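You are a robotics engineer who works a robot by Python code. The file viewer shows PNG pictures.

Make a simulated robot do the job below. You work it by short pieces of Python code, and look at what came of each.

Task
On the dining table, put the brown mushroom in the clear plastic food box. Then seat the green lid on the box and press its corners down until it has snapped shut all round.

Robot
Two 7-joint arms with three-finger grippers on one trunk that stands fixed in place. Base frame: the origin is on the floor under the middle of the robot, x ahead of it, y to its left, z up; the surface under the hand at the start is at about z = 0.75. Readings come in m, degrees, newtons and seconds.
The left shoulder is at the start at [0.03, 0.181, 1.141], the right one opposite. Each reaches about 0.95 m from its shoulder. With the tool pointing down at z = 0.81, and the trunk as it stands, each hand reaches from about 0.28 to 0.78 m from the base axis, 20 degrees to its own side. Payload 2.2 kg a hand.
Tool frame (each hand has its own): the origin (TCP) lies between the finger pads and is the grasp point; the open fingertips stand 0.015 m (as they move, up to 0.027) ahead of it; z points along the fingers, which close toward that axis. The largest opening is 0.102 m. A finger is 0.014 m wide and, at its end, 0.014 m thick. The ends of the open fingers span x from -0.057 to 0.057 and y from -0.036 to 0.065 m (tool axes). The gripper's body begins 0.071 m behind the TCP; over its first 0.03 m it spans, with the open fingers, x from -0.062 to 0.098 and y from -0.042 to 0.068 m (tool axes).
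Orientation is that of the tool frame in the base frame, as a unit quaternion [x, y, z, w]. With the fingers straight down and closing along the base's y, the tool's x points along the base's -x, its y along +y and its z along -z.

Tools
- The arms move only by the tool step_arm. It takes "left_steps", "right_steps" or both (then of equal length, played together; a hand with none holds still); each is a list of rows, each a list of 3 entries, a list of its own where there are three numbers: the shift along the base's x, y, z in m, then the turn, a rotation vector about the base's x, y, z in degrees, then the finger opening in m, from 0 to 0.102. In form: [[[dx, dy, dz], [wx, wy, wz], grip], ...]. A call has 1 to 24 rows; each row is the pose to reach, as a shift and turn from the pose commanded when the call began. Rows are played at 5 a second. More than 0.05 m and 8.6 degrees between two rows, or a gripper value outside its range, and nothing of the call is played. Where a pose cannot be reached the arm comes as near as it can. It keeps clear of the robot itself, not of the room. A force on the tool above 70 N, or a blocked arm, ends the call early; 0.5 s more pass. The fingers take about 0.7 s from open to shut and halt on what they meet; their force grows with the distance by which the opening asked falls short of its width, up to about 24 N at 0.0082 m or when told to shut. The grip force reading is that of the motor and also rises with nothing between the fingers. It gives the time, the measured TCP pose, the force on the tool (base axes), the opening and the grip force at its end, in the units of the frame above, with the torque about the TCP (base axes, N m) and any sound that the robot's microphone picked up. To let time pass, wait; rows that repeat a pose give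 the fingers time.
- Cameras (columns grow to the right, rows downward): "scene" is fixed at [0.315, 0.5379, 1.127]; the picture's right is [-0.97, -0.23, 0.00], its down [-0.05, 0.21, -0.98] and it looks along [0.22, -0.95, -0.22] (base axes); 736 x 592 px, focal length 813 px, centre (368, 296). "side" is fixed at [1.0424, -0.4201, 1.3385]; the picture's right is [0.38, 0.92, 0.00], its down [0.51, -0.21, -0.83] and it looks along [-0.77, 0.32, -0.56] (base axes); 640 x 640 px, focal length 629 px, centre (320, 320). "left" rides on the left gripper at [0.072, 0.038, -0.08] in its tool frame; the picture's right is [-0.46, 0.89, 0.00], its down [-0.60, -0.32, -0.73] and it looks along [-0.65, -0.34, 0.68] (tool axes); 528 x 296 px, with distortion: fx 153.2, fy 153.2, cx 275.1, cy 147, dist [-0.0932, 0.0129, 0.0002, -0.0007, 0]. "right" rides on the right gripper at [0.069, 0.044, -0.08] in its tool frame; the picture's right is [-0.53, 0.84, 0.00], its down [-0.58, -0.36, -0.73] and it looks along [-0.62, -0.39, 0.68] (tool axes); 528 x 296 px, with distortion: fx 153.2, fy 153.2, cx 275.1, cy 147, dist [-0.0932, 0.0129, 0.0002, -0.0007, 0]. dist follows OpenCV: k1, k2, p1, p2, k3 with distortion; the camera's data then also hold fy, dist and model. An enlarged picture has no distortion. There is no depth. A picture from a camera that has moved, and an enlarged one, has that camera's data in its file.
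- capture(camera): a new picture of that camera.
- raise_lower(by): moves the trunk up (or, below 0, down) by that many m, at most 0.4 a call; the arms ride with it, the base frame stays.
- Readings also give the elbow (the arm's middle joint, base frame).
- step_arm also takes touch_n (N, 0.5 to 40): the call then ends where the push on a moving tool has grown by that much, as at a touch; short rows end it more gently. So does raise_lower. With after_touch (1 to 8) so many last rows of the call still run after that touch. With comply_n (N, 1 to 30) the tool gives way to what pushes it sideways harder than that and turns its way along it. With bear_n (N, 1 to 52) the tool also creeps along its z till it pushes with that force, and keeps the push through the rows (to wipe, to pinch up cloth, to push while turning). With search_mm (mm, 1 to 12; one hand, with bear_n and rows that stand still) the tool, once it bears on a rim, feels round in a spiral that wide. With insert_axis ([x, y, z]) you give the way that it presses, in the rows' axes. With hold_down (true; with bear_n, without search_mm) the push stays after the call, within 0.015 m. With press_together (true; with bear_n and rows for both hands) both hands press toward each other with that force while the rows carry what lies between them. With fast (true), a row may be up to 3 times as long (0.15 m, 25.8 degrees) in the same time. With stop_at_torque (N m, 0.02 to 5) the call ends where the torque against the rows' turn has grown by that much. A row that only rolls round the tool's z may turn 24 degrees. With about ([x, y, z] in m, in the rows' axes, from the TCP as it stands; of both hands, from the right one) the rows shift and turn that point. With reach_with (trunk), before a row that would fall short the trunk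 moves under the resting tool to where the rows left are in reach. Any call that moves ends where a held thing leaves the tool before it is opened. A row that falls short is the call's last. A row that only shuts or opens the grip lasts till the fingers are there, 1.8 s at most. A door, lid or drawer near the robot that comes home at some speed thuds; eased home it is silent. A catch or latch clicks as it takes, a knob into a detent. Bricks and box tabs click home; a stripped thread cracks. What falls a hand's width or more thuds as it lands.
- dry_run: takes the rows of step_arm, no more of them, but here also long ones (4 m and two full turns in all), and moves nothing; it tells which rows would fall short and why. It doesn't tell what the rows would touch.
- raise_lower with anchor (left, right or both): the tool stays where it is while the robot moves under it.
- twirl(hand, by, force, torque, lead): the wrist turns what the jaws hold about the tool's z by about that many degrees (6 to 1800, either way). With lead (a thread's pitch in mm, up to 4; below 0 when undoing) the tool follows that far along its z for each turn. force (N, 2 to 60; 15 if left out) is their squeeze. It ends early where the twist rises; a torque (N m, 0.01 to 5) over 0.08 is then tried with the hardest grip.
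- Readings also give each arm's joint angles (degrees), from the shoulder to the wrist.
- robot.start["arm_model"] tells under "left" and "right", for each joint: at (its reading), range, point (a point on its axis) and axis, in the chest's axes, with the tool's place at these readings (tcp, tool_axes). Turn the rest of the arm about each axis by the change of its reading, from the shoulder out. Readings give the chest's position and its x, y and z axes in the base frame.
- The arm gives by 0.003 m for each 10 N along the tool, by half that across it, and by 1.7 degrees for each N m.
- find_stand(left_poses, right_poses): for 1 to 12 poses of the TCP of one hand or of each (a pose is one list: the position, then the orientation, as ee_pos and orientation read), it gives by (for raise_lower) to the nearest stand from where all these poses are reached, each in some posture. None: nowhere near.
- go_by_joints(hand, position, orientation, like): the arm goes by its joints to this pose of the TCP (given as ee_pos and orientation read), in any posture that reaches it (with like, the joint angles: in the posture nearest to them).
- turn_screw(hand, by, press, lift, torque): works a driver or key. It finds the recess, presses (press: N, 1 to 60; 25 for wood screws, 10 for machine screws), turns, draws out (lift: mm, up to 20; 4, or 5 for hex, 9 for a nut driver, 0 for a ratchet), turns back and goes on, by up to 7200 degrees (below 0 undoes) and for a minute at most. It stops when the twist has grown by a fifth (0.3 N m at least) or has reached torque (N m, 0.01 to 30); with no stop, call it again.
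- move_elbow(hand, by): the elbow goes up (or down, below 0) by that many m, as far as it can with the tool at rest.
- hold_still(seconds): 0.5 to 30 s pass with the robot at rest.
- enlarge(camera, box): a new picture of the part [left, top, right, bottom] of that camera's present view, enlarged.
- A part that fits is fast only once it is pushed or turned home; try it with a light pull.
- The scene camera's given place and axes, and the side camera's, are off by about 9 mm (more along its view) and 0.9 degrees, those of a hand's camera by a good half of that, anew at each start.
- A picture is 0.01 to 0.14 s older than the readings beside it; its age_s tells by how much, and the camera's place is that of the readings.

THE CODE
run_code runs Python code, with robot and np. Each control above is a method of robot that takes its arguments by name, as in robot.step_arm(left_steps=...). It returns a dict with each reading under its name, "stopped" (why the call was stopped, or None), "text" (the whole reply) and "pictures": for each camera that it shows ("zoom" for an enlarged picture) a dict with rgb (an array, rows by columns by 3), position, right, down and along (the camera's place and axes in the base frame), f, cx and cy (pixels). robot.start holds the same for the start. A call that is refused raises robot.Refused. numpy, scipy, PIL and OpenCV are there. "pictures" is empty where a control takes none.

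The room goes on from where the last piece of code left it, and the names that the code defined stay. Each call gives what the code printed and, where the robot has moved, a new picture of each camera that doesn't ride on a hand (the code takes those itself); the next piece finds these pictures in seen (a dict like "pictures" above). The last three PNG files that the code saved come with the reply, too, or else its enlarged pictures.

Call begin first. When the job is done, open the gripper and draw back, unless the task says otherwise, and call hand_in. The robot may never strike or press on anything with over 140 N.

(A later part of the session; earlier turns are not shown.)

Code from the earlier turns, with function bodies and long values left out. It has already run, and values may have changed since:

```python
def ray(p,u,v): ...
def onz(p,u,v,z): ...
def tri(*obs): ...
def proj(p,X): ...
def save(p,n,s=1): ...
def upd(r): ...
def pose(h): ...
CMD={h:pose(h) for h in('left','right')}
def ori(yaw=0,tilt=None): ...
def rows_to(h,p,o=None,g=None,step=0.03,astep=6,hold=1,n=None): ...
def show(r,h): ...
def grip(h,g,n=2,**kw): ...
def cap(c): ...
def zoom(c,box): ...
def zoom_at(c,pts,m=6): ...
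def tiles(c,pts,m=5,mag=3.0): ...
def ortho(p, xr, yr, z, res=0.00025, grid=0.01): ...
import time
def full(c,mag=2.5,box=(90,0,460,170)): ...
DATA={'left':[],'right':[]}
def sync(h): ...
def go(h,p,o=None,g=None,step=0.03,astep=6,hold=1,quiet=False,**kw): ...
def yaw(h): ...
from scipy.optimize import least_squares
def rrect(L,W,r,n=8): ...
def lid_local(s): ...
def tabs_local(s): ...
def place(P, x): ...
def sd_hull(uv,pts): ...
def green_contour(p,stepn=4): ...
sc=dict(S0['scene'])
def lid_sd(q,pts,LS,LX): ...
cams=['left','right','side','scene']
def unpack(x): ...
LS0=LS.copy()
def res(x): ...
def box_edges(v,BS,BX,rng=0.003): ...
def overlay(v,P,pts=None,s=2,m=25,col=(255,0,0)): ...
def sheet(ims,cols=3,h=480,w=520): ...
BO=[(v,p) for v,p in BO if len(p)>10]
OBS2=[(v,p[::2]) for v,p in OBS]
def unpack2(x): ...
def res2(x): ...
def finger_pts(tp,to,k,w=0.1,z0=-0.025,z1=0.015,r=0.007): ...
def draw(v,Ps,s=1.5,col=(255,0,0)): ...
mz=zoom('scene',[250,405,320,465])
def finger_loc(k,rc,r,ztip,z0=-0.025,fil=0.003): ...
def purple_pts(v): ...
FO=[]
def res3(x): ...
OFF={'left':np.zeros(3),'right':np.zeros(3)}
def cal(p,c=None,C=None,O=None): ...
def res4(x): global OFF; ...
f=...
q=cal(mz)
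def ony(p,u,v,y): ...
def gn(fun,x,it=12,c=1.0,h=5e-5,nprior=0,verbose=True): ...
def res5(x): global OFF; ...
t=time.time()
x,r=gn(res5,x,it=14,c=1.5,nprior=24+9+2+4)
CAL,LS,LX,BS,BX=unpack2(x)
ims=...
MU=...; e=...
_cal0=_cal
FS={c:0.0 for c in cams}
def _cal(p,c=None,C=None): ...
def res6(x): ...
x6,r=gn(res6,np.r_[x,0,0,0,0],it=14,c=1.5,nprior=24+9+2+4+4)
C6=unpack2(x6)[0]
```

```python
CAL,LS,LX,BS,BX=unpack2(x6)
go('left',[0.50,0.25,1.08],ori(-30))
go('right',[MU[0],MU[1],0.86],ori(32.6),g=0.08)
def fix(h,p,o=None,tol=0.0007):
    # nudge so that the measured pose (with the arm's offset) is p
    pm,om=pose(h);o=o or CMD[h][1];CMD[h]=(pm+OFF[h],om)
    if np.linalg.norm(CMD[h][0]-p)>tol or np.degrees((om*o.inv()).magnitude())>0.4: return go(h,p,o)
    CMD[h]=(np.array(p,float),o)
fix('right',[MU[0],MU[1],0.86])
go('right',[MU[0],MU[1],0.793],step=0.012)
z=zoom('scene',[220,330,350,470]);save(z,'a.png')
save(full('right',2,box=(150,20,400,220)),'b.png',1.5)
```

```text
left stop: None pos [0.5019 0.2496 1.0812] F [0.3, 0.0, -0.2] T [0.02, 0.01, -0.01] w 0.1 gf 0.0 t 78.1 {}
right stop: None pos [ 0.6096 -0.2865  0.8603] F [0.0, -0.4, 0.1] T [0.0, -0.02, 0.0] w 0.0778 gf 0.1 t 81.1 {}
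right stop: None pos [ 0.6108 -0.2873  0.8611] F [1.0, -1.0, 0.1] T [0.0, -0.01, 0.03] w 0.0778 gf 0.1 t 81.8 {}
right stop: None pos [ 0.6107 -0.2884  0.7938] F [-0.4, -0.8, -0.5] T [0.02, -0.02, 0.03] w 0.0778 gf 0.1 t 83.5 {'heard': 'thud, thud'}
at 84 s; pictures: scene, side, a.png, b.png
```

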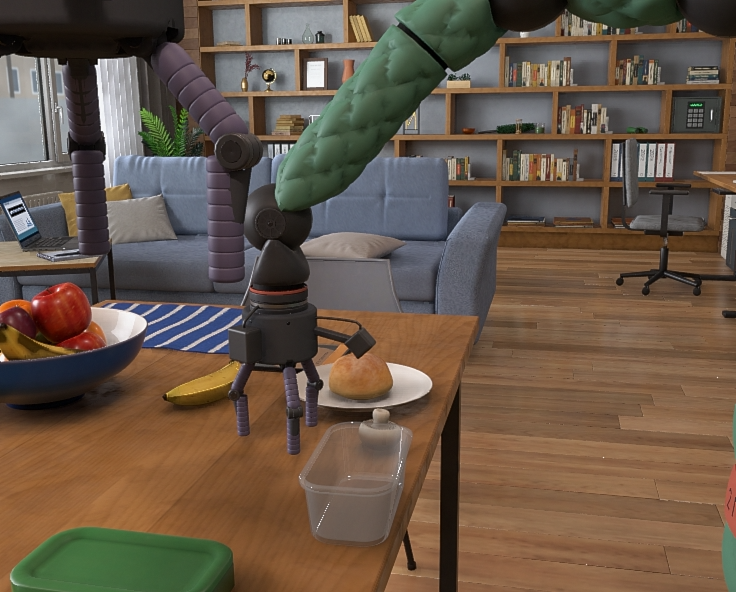

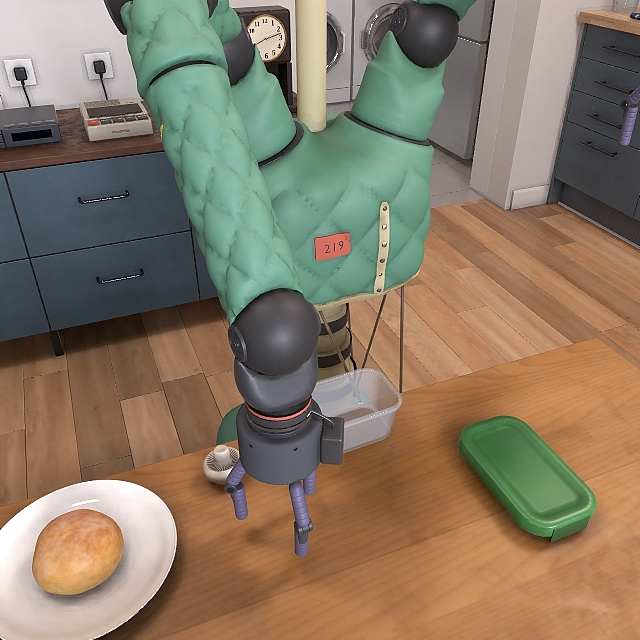

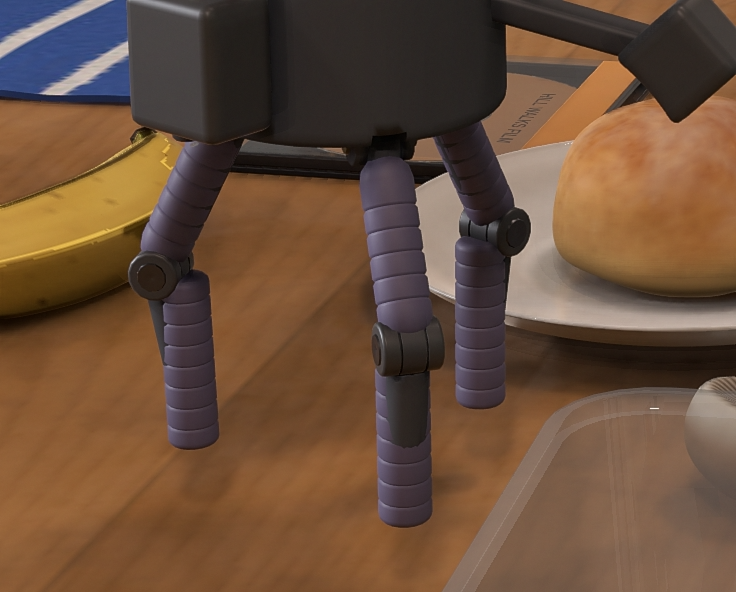

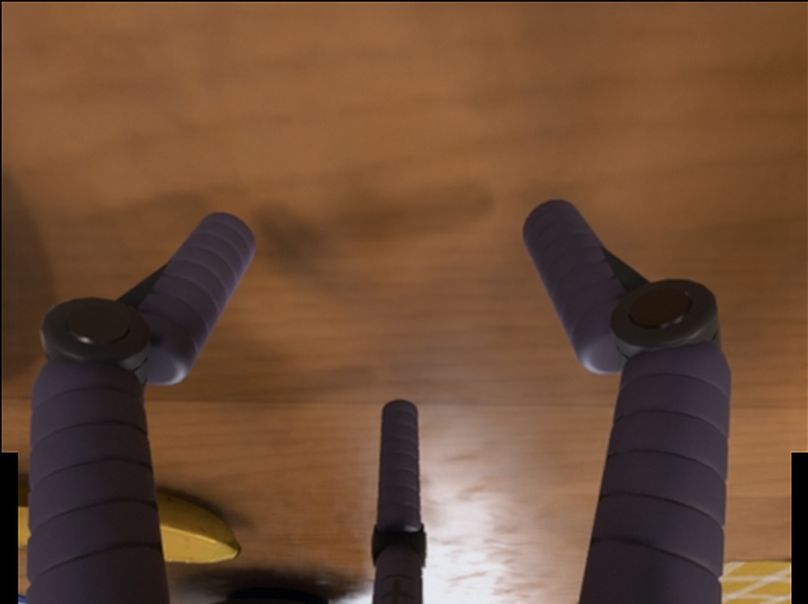

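```python
z1=zoom('scene',[320,380,440,480]);save(z1,'a.png')
z2=zoom('side',[160,400,300,540]);save(z2,'b.png')
save(cap('right'),'c.png',2)
```

```text
at 84 s; pictures: a.png, b.png, c.png
```

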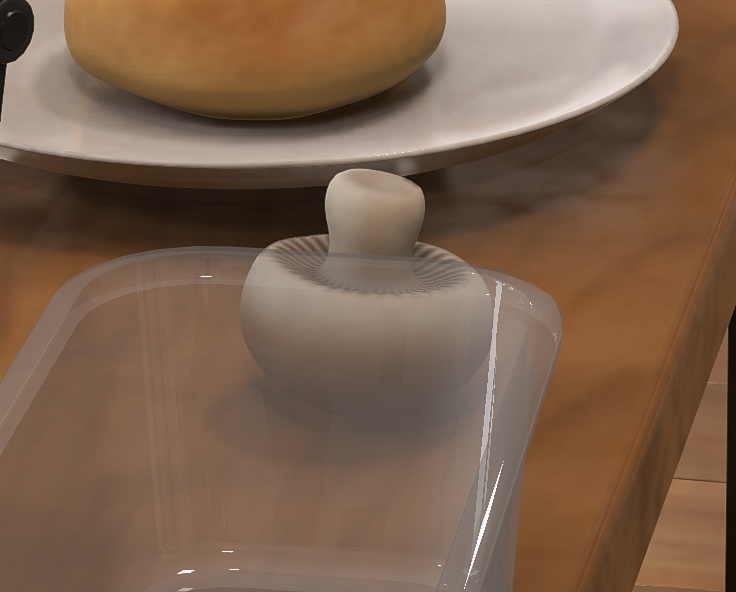

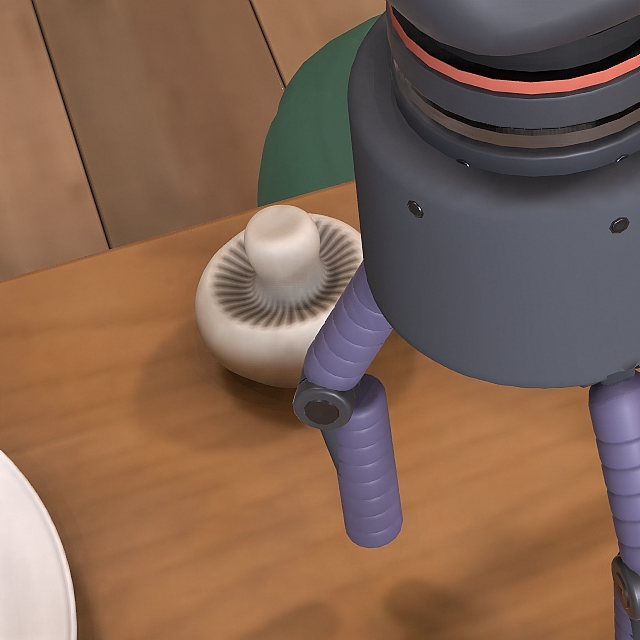

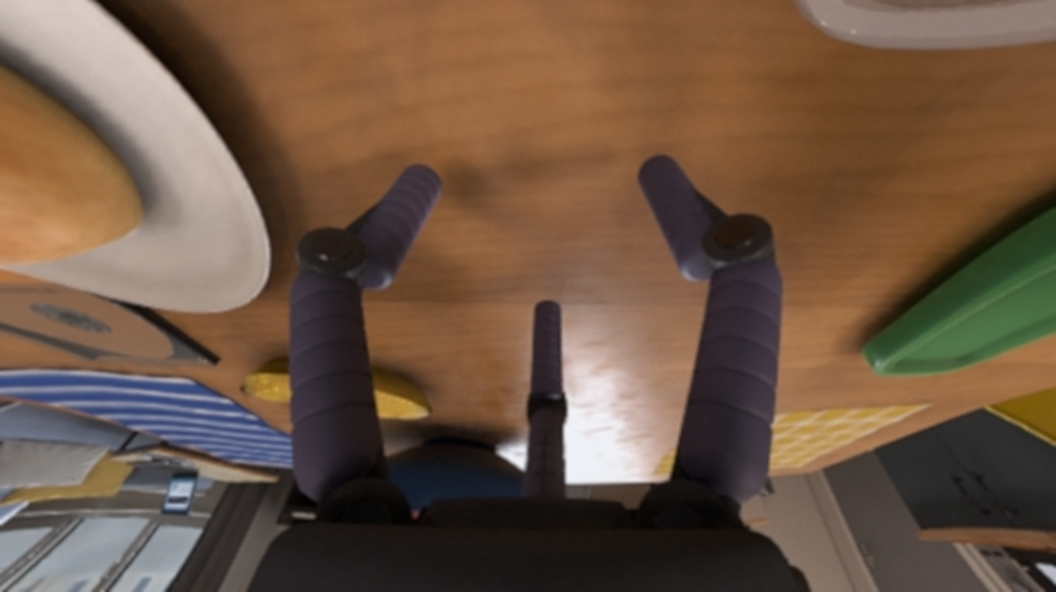

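```python
go('right',[MU[0],MU[1],0.88],step=0.015)
r=upd(robot.hold_still(seconds=1.0));show(r,'right')
go('right',[0.53,-0.32,0.88],ori(32.6))
a=full('right',3);save(a,'a.png')
z1=zoom('scene',[320,380,440,480]);z2=zoom('side',[160,400,300,540])
cb2=zoom('scene',[280,405,430,555])
save(sheet([z1['rgb'],z2['rgb']],cols=2,h=640,w=740),'b.png')
save(overlay(cb2,place(lid_local(BS),BX),s=1),'c.png')
```

```text
right stop: None pos [ 0.6094 -0.2911  0.8807] F [0.2, 0.5, 0.5] T [-0.02, 0.0, 0.0] w 0.0778 gf 0.0 t 85.3 {}
right stop: None pos [ 0.6092 -0.2904  0.8801] F [0.0, 0.2, 0.4] T [0.06, 0.0, 0.05] w 0.0778 gf 0.1 t 86.3 {}
right stop: None pos [ 0.531  -0.3229  0.881 ] F [0.7, 0.3, 0.3] T [0.05, -0.02, -0.02] w 0.0778 gf 0.1 t 87.7 {}
at 88 s; pictures: scene, side, a.png, b.png, c.png
```

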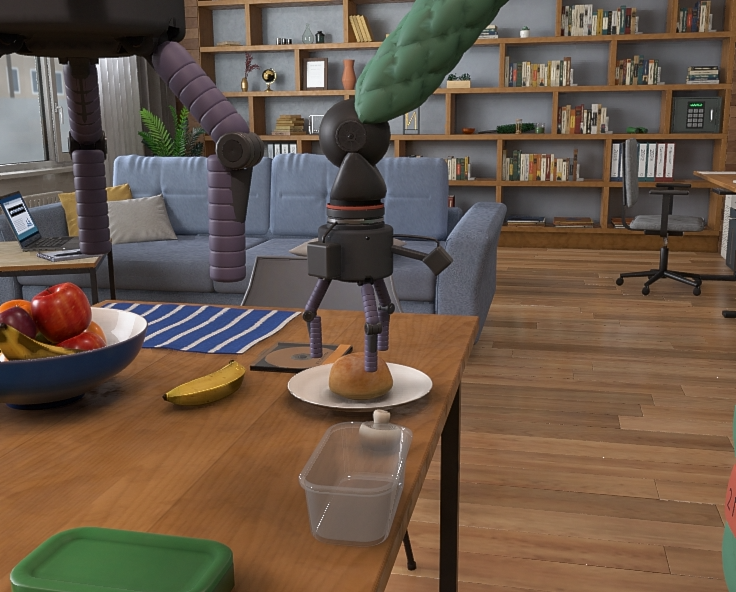

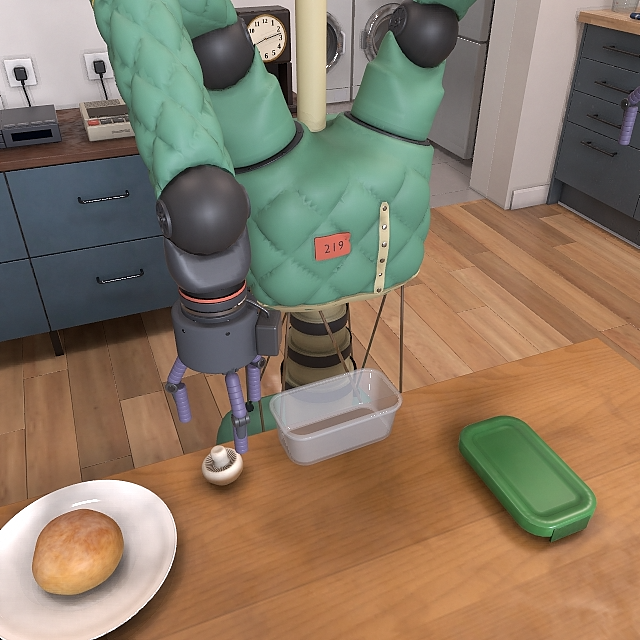

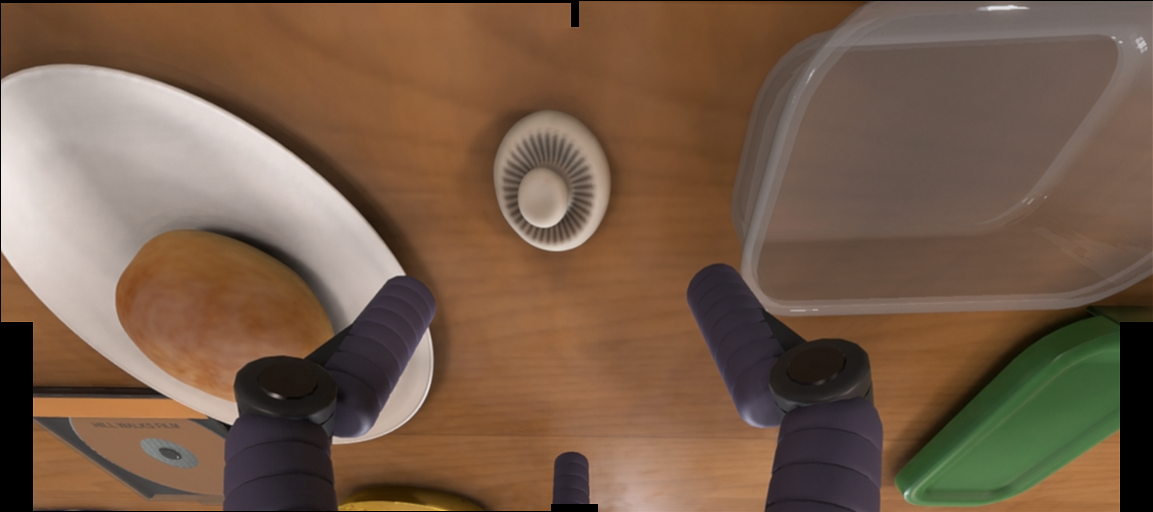

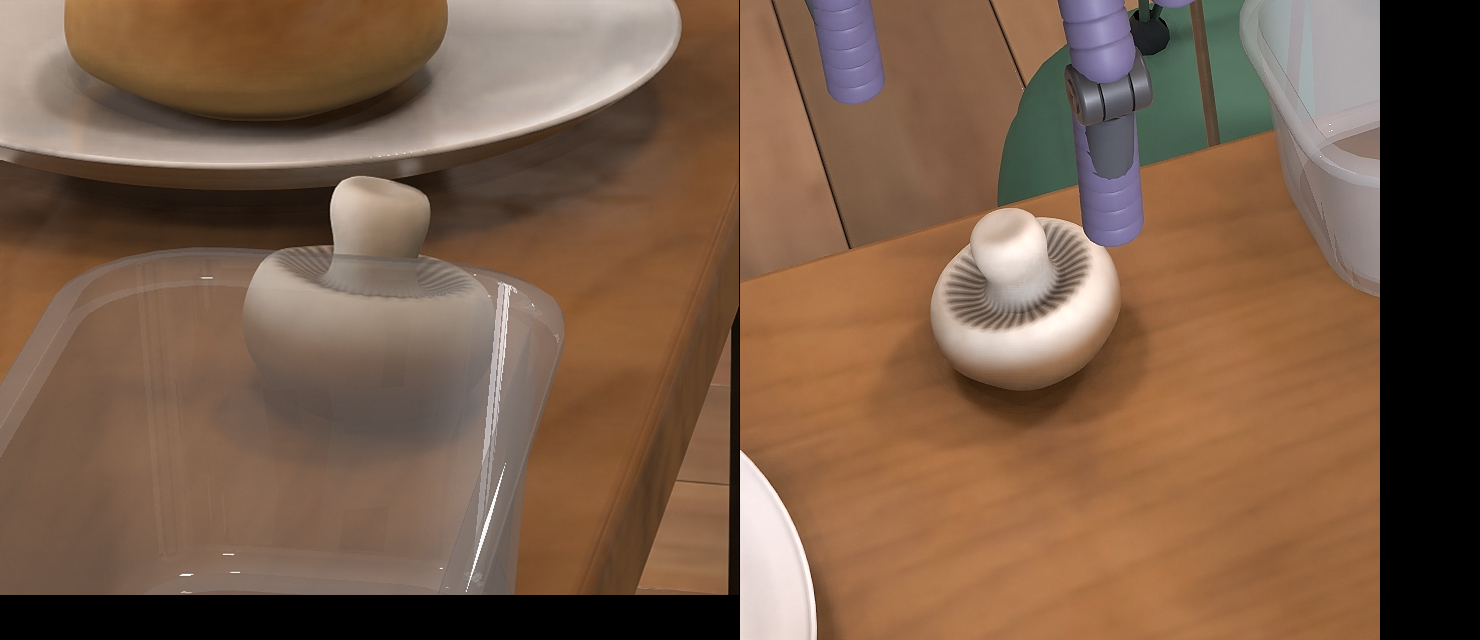

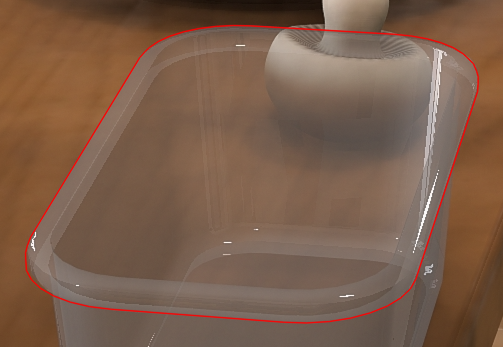

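```python
C1,e=tri((cal(a),552,180),(cal(z2),286,303),(cal(z1),368,333));print('cap',C1,e)
S1,e=tri((cal(a),542,197),(cal(z2),264,228),(cal(z1),378,187));print('stem top',S1,e)
for u,v in[(0,0)]: print('gills',tri((cal(a),550,185),(cal(z2),277,280),(cal(z1),371,268)))
go('right',[S1[0],S1[1],0.85],ori(32.6),g=0.045,step=0.012)
r=upd(robot.hold_still(seconds=1.5));show(r,'right')
a=full('right',3,box=(170,10,380,190));z1=zoom('scene',[320,350,440,470]);z2=zoom('side',[160,380,300,520])
save(a,'a.png');save(sheet([z1['rgb'],z2['rgb']],cols=2,h=640,w=736),'b.png')
```

```text
cap [ 0.5051 -0.3305  0.7638] [0.0009944050426882285, 0.0008391491846373004, 0.0016418547531579532]
stem top [ 0.5039 -0.3334  0.7927] [0.0011587528352524485, 0.00034350291159062534, 0.0012572470162891642]
gills (array([ 0.5051, -0.3318,  0.7753]), [0.0020038287152766197, 0.0009420936830234487, 0.001687713714961377])
right stop: None pos [ 0.5049 -0.3346  0.8518] F [0.0, 0.1, 0.2] T [0.0, 0.02, -0.01] w 0.043 gf 0.0 t 89.0 {}
right stop: None pos [ 0.5048 -0.3347  0.8519] F [0.7, -0.3, -0.1] T [0.0, -0.03, 0.02] w 0.043 gf 0.0 t 90.5 {}
at 90 s; pictures: scene, side, a.png, b.png
```

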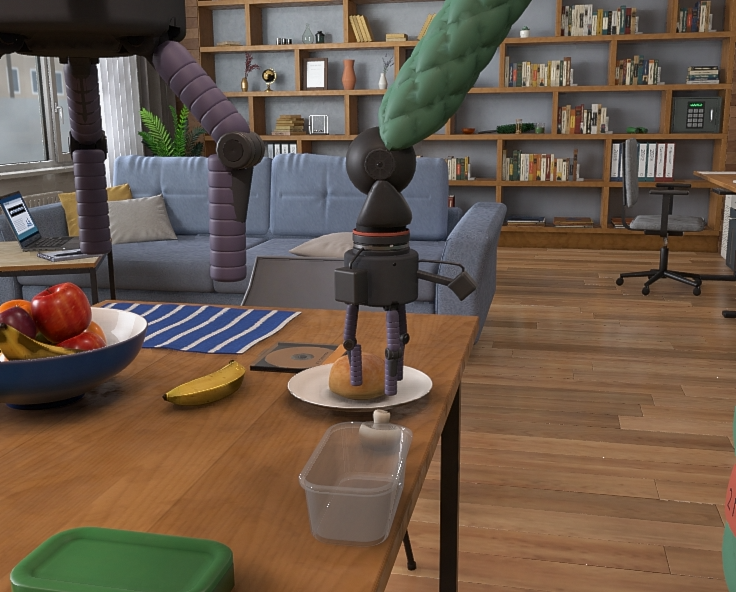

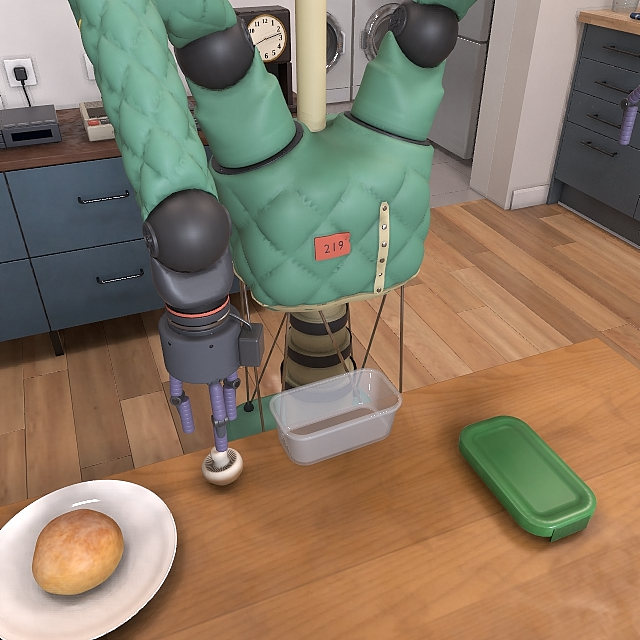

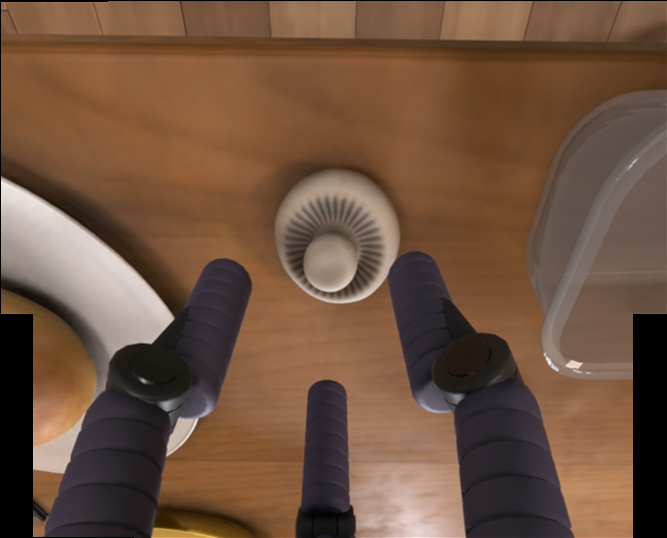

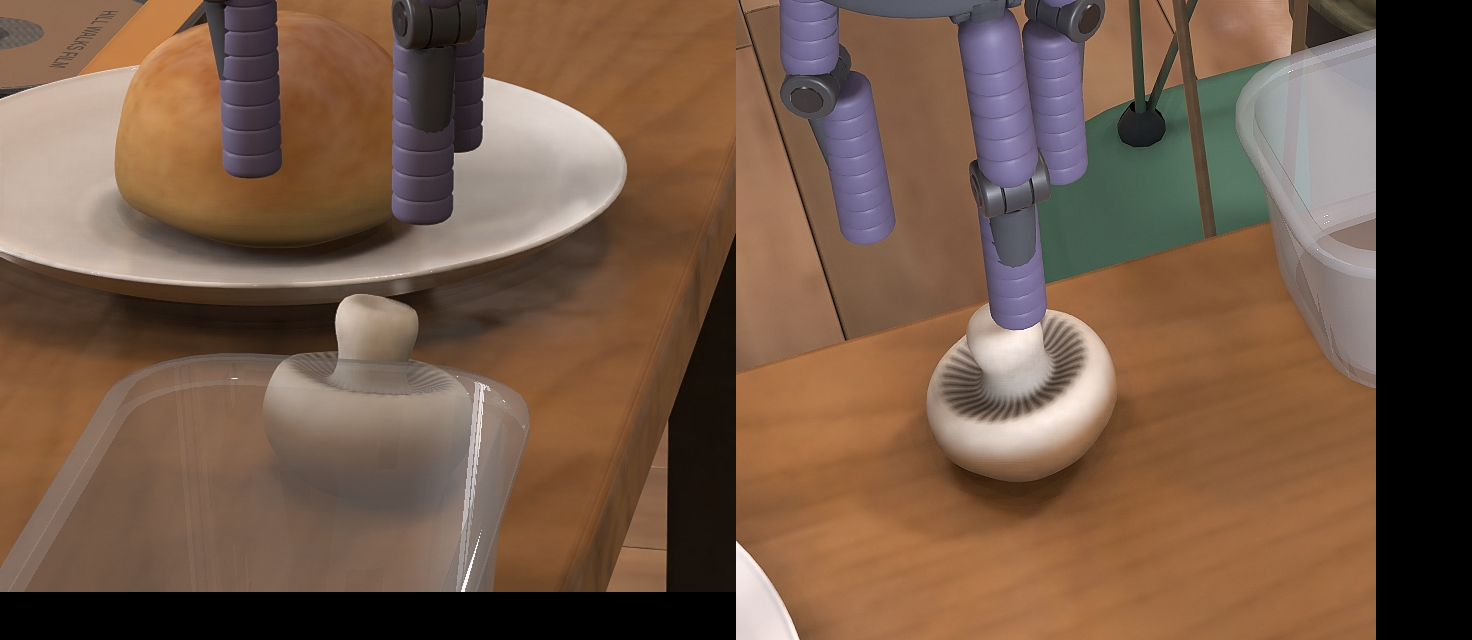

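```python
go('right',[0.5035,-0.3322,0.83],step=0.005,touch_n=3)
r=go('right',[0.5035,-0.3322,0.8075],step=0.003,touch_n=3)
a=full('right',3,box=(170,10,380,190));z1=zoom('scene',[320,350,440,470]);z2=zoom('side',[160,380,300,520])
save(a,'a.png');save(sheet([z1['rgb'],z2['rgb']],cols=2,h=640,w=736),'b.png')
```

```text
right stop: None pos [ 0.5036 -0.3341  0.8312] F [0.0, -0.4, -0.2] T [-0.01, 0.02, 0.0] w 0.043 gf 0.0 t 92.0 {}
right stop: None pos [ 0.5035 -0.3349  0.81  ] F [-0.9, -1.4, -0.1] T [0.01, 0.0, 0.01] w 0.043 gf 0.0 t 94.0 {}
at 94 s; pictures: scene, side, a.png, b.png
```

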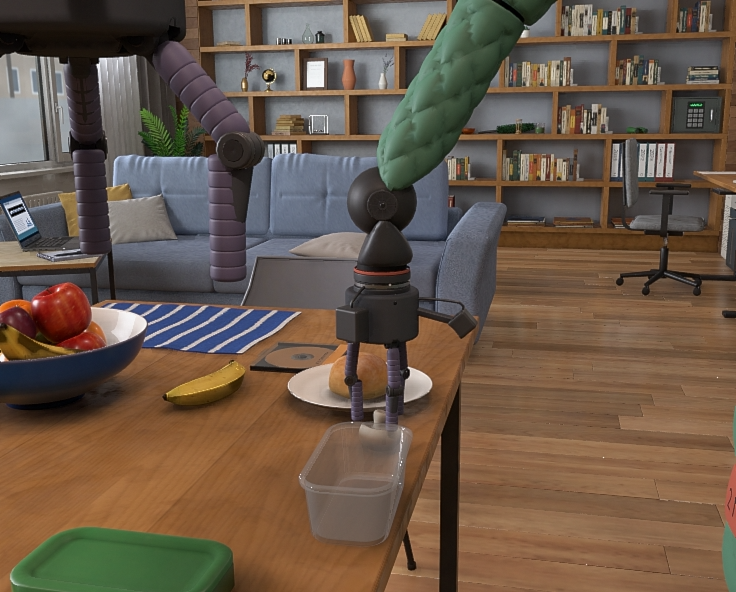

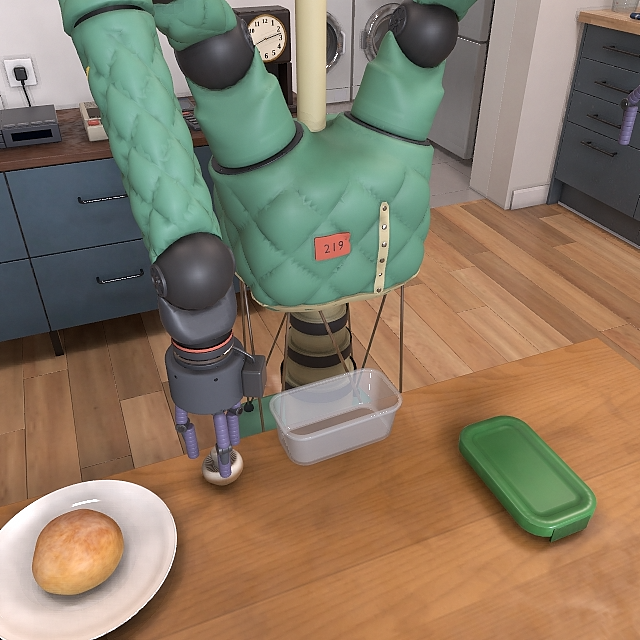

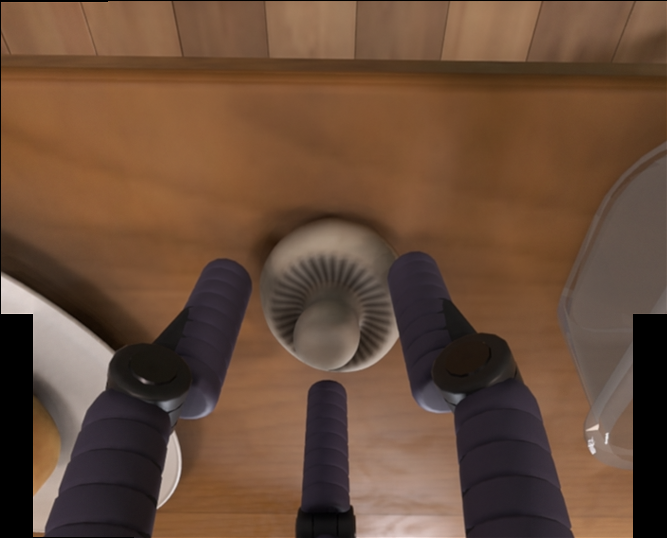

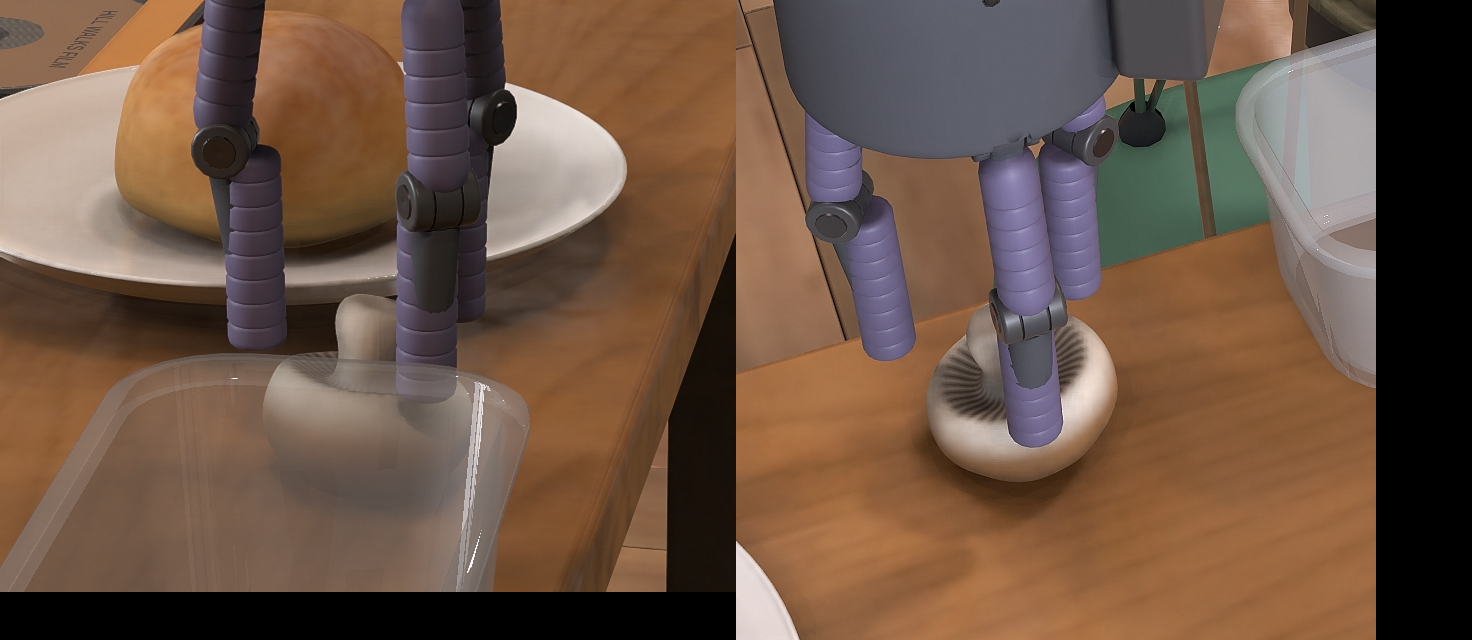

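```python
sync('right')
r=go('right',[0.5035,-0.3332,0.8068],step=0.002,touch_n=3)
ims=[]
for g in(0.036,0.030,0.025):
    grip('right',g);ims.append(zoom('scene',[340,380,420,460])['rgb'])
save(sheet(ims,cols=3,h=420,w=520),'a.png')
save(full('right',3,box=(170,10,380,190)),'b.png')
```

```text
right stop: None pos [ 0.5043 -0.3322  0.8042] F [0.3, 0.1, 0.8] T [-0.03, -0.03, 0.0] w 0.043 gf 0.1 t 94.8 {}
right stop: None pos [ 0.504  -0.3326  0.8044] F [0.5, 0.1, 2.9] T [0.05, -0.07, 0.01] w 0.0346 gf 1.1 t 95.8 {}
right stop: None pos [ 0.5037 -0.3307  0.8051] F [0.3, 1.1, 1.9] T [0.01, 0.0, -0.01] w 0.0282 gf 0.8 t 96.8 {}
right stop: None pos [ 0.5033 -0.3325  0.8055] F [-0.2, 0.6, 1.9] T [0.03, 0.01, -0.02] w 0.0227 gf 0.1 t 97.8 {}
at 98 s; pictures: scene, side, a.png, b.png
```

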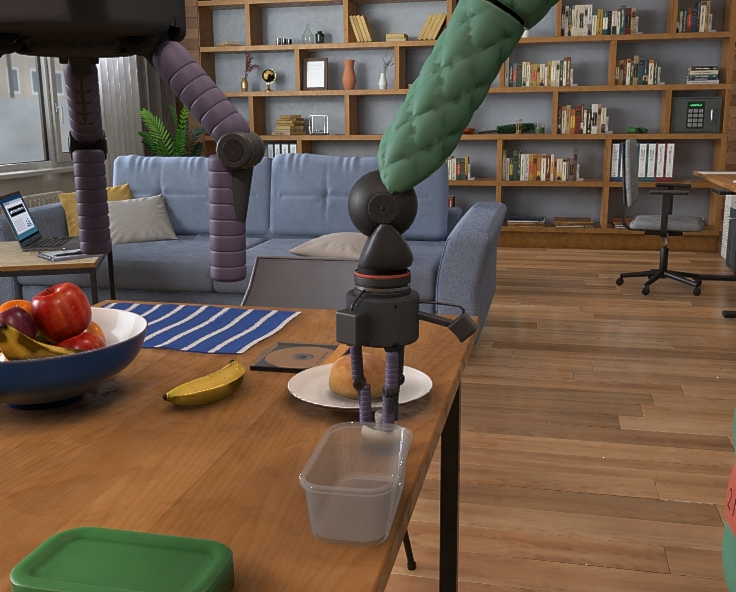

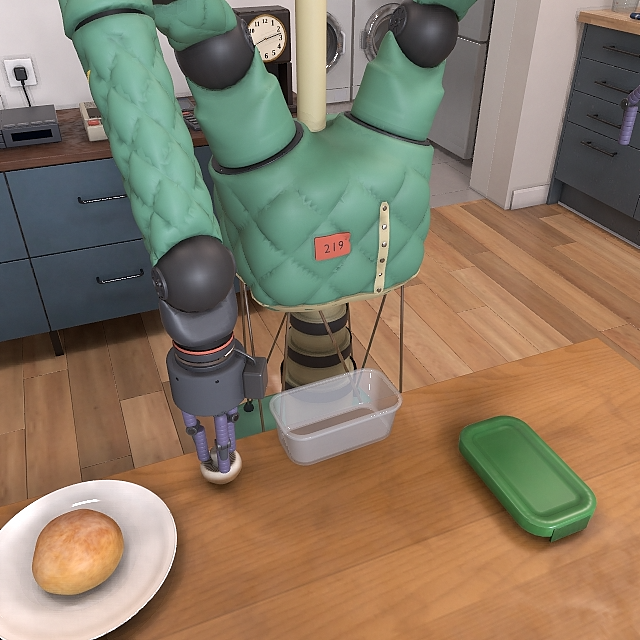

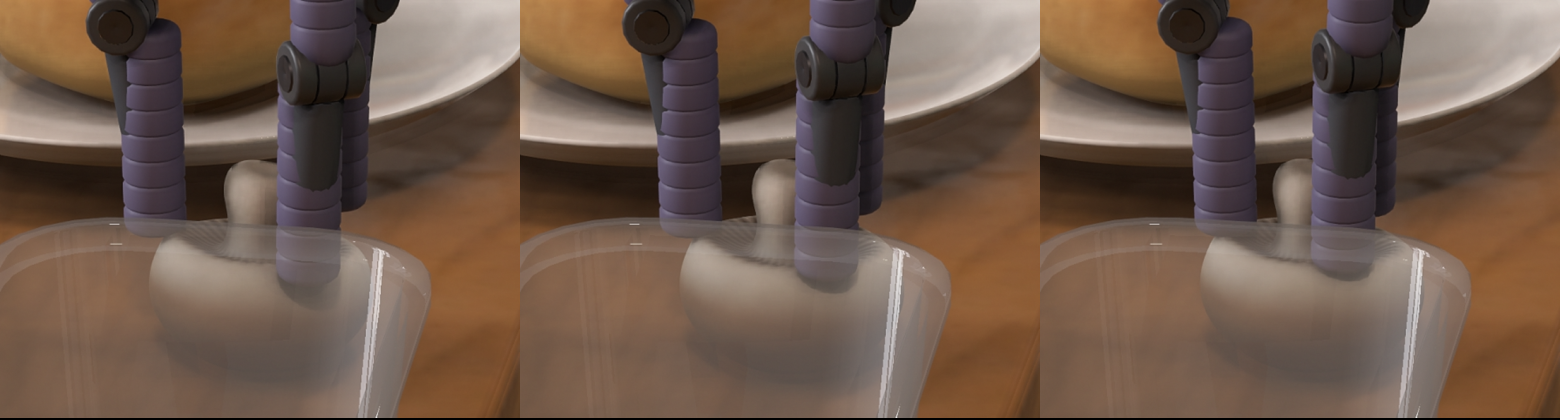

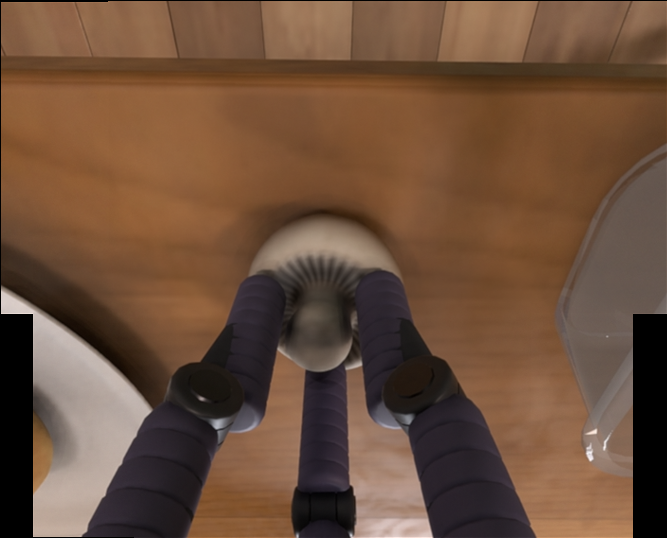

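```python
go('right',CMD['right'][0]+[0,0,0.0015])
grip('right',0.021);r=grip('right',0.0175)
if r['right_grip_force']<6: r=grip('right',0.0143)
go('right',CMD['right'][0]+[0,0,0.02],step=0.005)
save(zoom('scene',[330,350,430,460]),'a.png')
save(full('right',3,box=(170,10,380,190)),'b.png')
```

```text
right stop: None pos [ 0.5032 -0.3328  0.8058] F [0.4, -0.1, 2.0] T [0.03, 0.03, -0.01] w 0.0227 gf 0.1 t 98.3 {}
right stop: None pos [ 0.5033 -0.3324  0.8054] F [-0.3, 1.7, 1.6] T [0.06, -0.01, 0.03] w 0.0188 gf 0.5 t 99.1 {}
right stop: None pos [ 0.5029 -0.3321  0.8055] F [0.1, 1.4, 0.9] T [0.02, 0.01, -0.01] w 0.0168 gf 3.1 t 100.1 {}
right stop: None pos [ 0.503  -0.3325  0.8055] F [1.3, 0.7, 1.7] T [0.03, -0.03, -0.02] w 0.0159 gf 12.2 t 100.8 {}
right stop: None pos [ 0.505  -0.3333  0.8262] F [0.3, 0.4, -0.2] T [0.02, -0.01, -0.02] w 0.0159 gf 12.4 t 102.4 {}
at 102 s; pictures: scene, side, a.png, b.png
```

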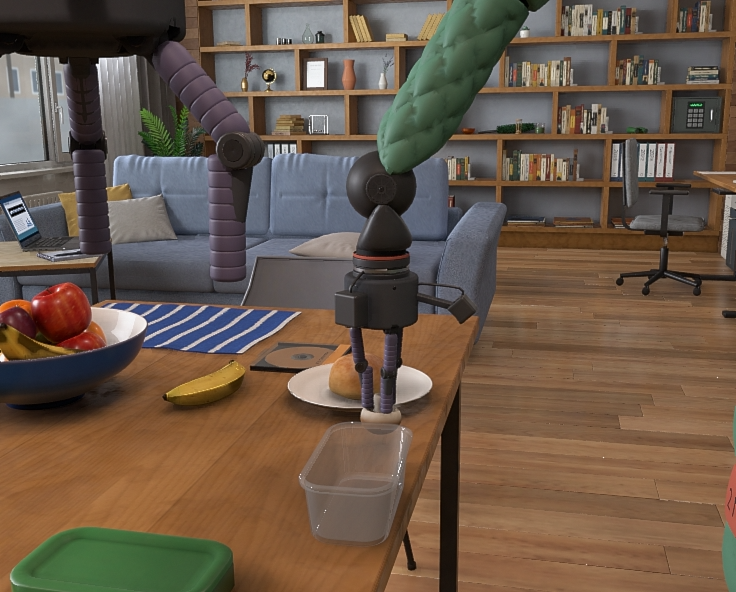

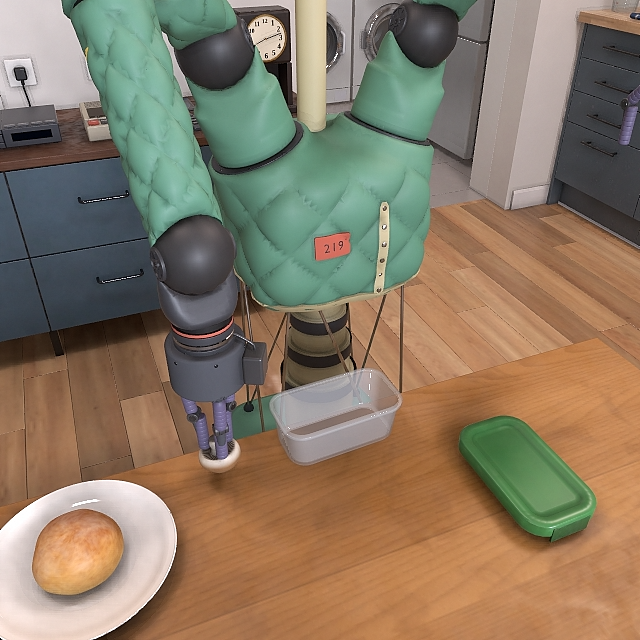

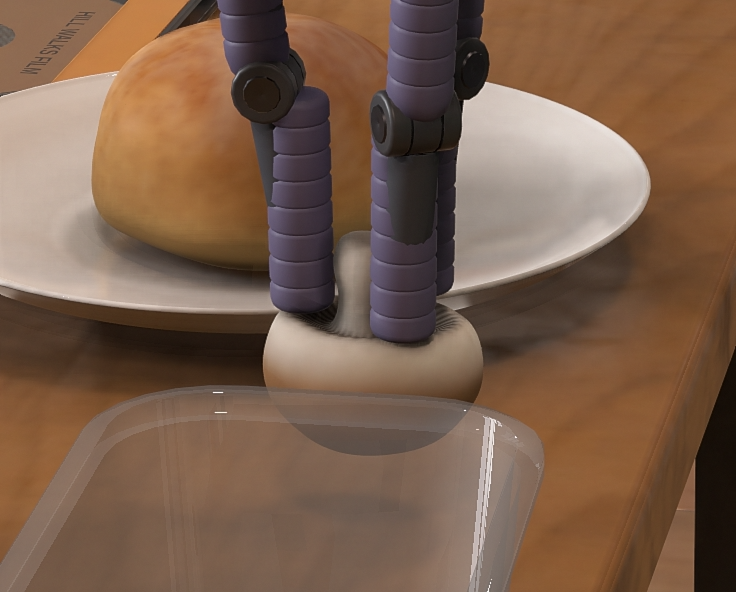

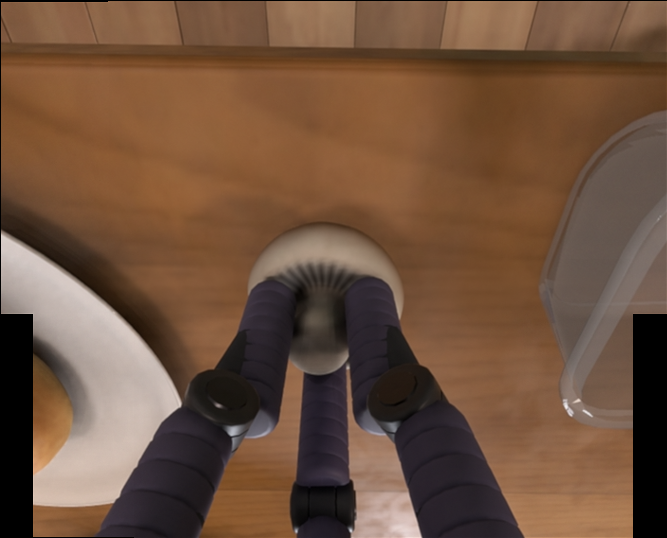

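```python
go('right',[0.504,-0.333,0.895],step=0.015)
go('right',[0.494,-0.177,0.895],step=0.02)
go('right',[0.494,-0.177,0.83],step=0.01)
r=go('right',[0.494,-0.177,0.806],step=0.002,touch_n=2.5)
save(zoom('scene',[280,380,430,555]),'a.png')
save(full('right',3,box=(150,10,400,190)),'b.png')
```

```text
right stop: None pos [ 0.5054 -0.331   0.8947] F [1.0, -1.0, -0.1] T [0.0, -0.03, 0.01] w 0.0159 gf 11.9 t 103.8 {}
right stop: None pos [ 0.4934 -0.176   0.8944] F [0.7, -0.8, -0.3] T [-0.01, -0.02, 0.01] w 0.0159 gf 11.6 t 105.9 {}
right stop: None pos [ 0.4946 -0.1749  0.8288] F [-0.1, 0.5, -0.1] T [-0.01, -0.02, 0.02] w 0.0159 gf 11.8 t 107.9 {}
right stop: stopped in row 11 (right hand): the force on the tool changed by as much as was asked; the commanded pose now lies on the row's line, as far along as the tool got pos [ 0.4953 -0.1742  0.8095] F [-0.4, -0.4, -0.6] T [0.0, 0.0, 0.01] w 0.0159 gf 11.7 t 110.7 {}
at 111 s; pictures: scene, side, a.png, b.png
```

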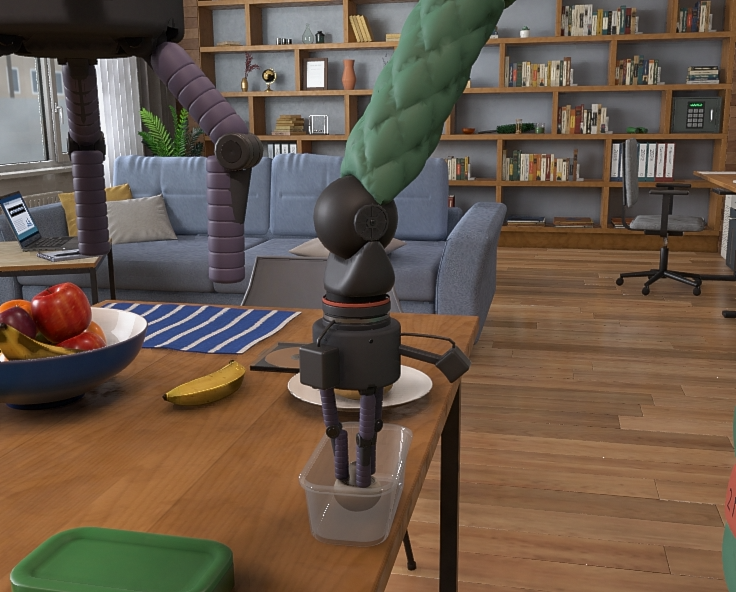

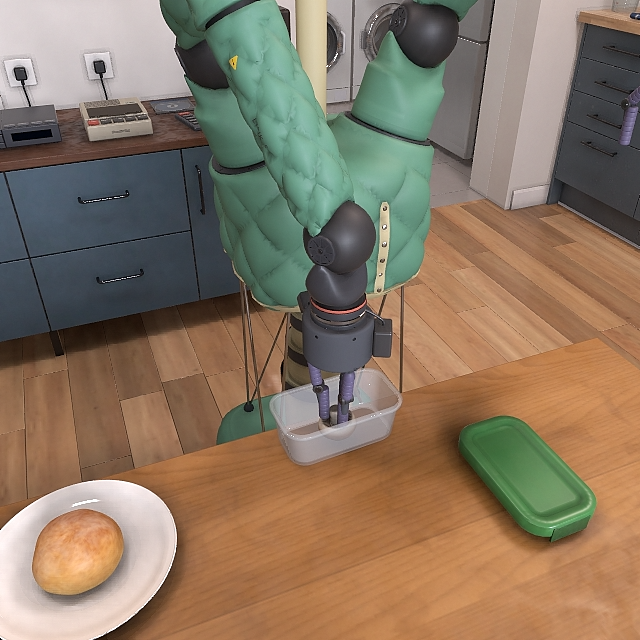

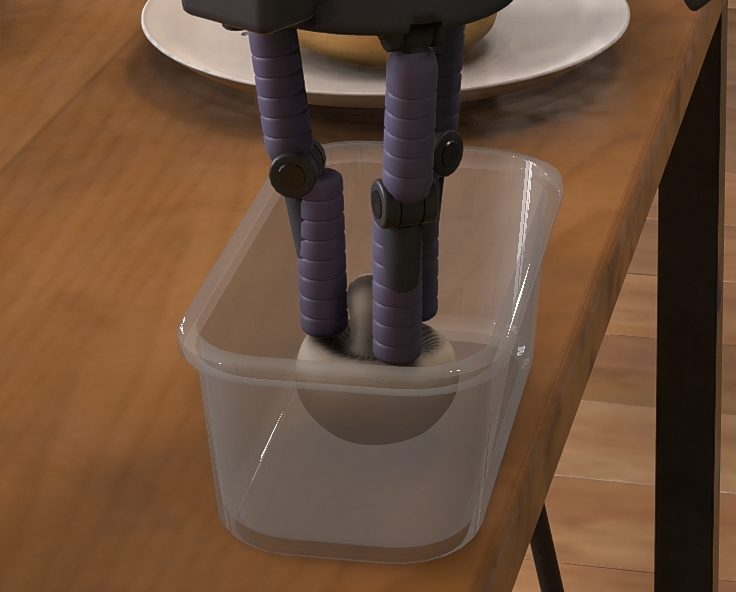

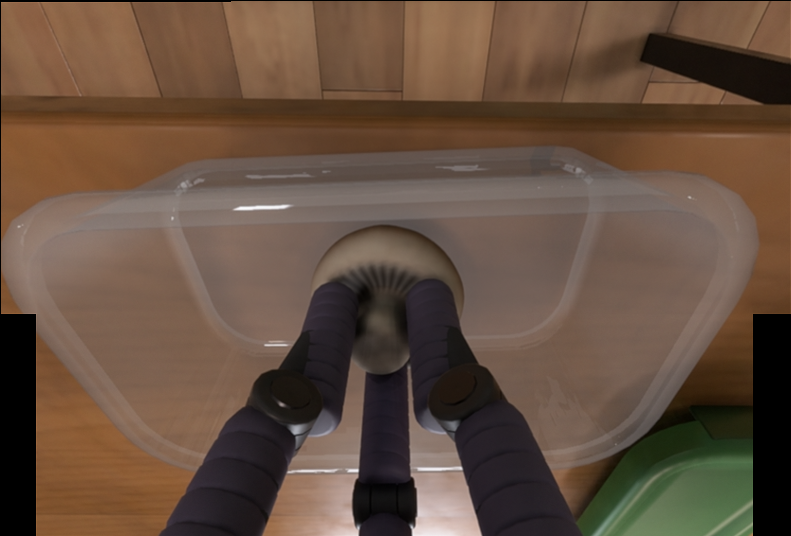

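```python
grip('right',0.022);grip('right',0.032)
go('right',CMD['right'][0]+[0,0,0.03],step=0.006)
go('right',[0.494,-0.177,0.90],step=0.015)
grip('right',0.102)
r=upd(robot.hold_still(seconds=1.0));show(r,'right')
cb2=zoom('scene',[280,405,430,555]);save(overlay(cb2,place(lid_local(BS),BX),s=1,m=250),'a.png')
m=full('right',3);save(draw(m,[place(lid_local(BS),BX),place(lid_local(LS),LX)],1.2),'b.png')
```

```text
right stop: None pos [ 0.4953 -0.1743  0.8095] F [1.1, 0.2, 0.8] T [0.0, -0.04, -0.02] w 0.0199 gf 0.4 t 111.7 {}
right stop: None pos [ 0.4951 -0.1743  0.8093] F [0.2, 1.0, 0.9] T [0.0, -0.03, 0.04] w 0.03 gf 0.1 t 112.7 {}
right stop: None pos [ 0.4946 -0.1757  0.8399] F [-0.4, -0.3, 0.0] T [0.03, -0.03, -0.03] w 0.03 gf 0.1 t 114.2 {}
right stop: None pos [ 0.4937 -0.1767  0.9008] F [0.1, -0.3, -0.4] T [-0.03, 0.0, -0.03] w 0.03 gf 0.0 t 115.7 {}
right stop: None pos [ 0.4928 -0.1777  0.9019] F [0.3, -0.7, 0.2] T [-0.03, -0.04, 0.02] w 0.099 gf 0.0 t 117.3 {}
right stop: None pos [ 0.4928 -0.1778  0.9019] F [0.7, 0.5, -0.4] T [0.0, 0.01, 0.02] w 0.099 gf 0.1 t 118.3 {}
at 118 s; pictures: scene, side, a.png, b.png
```

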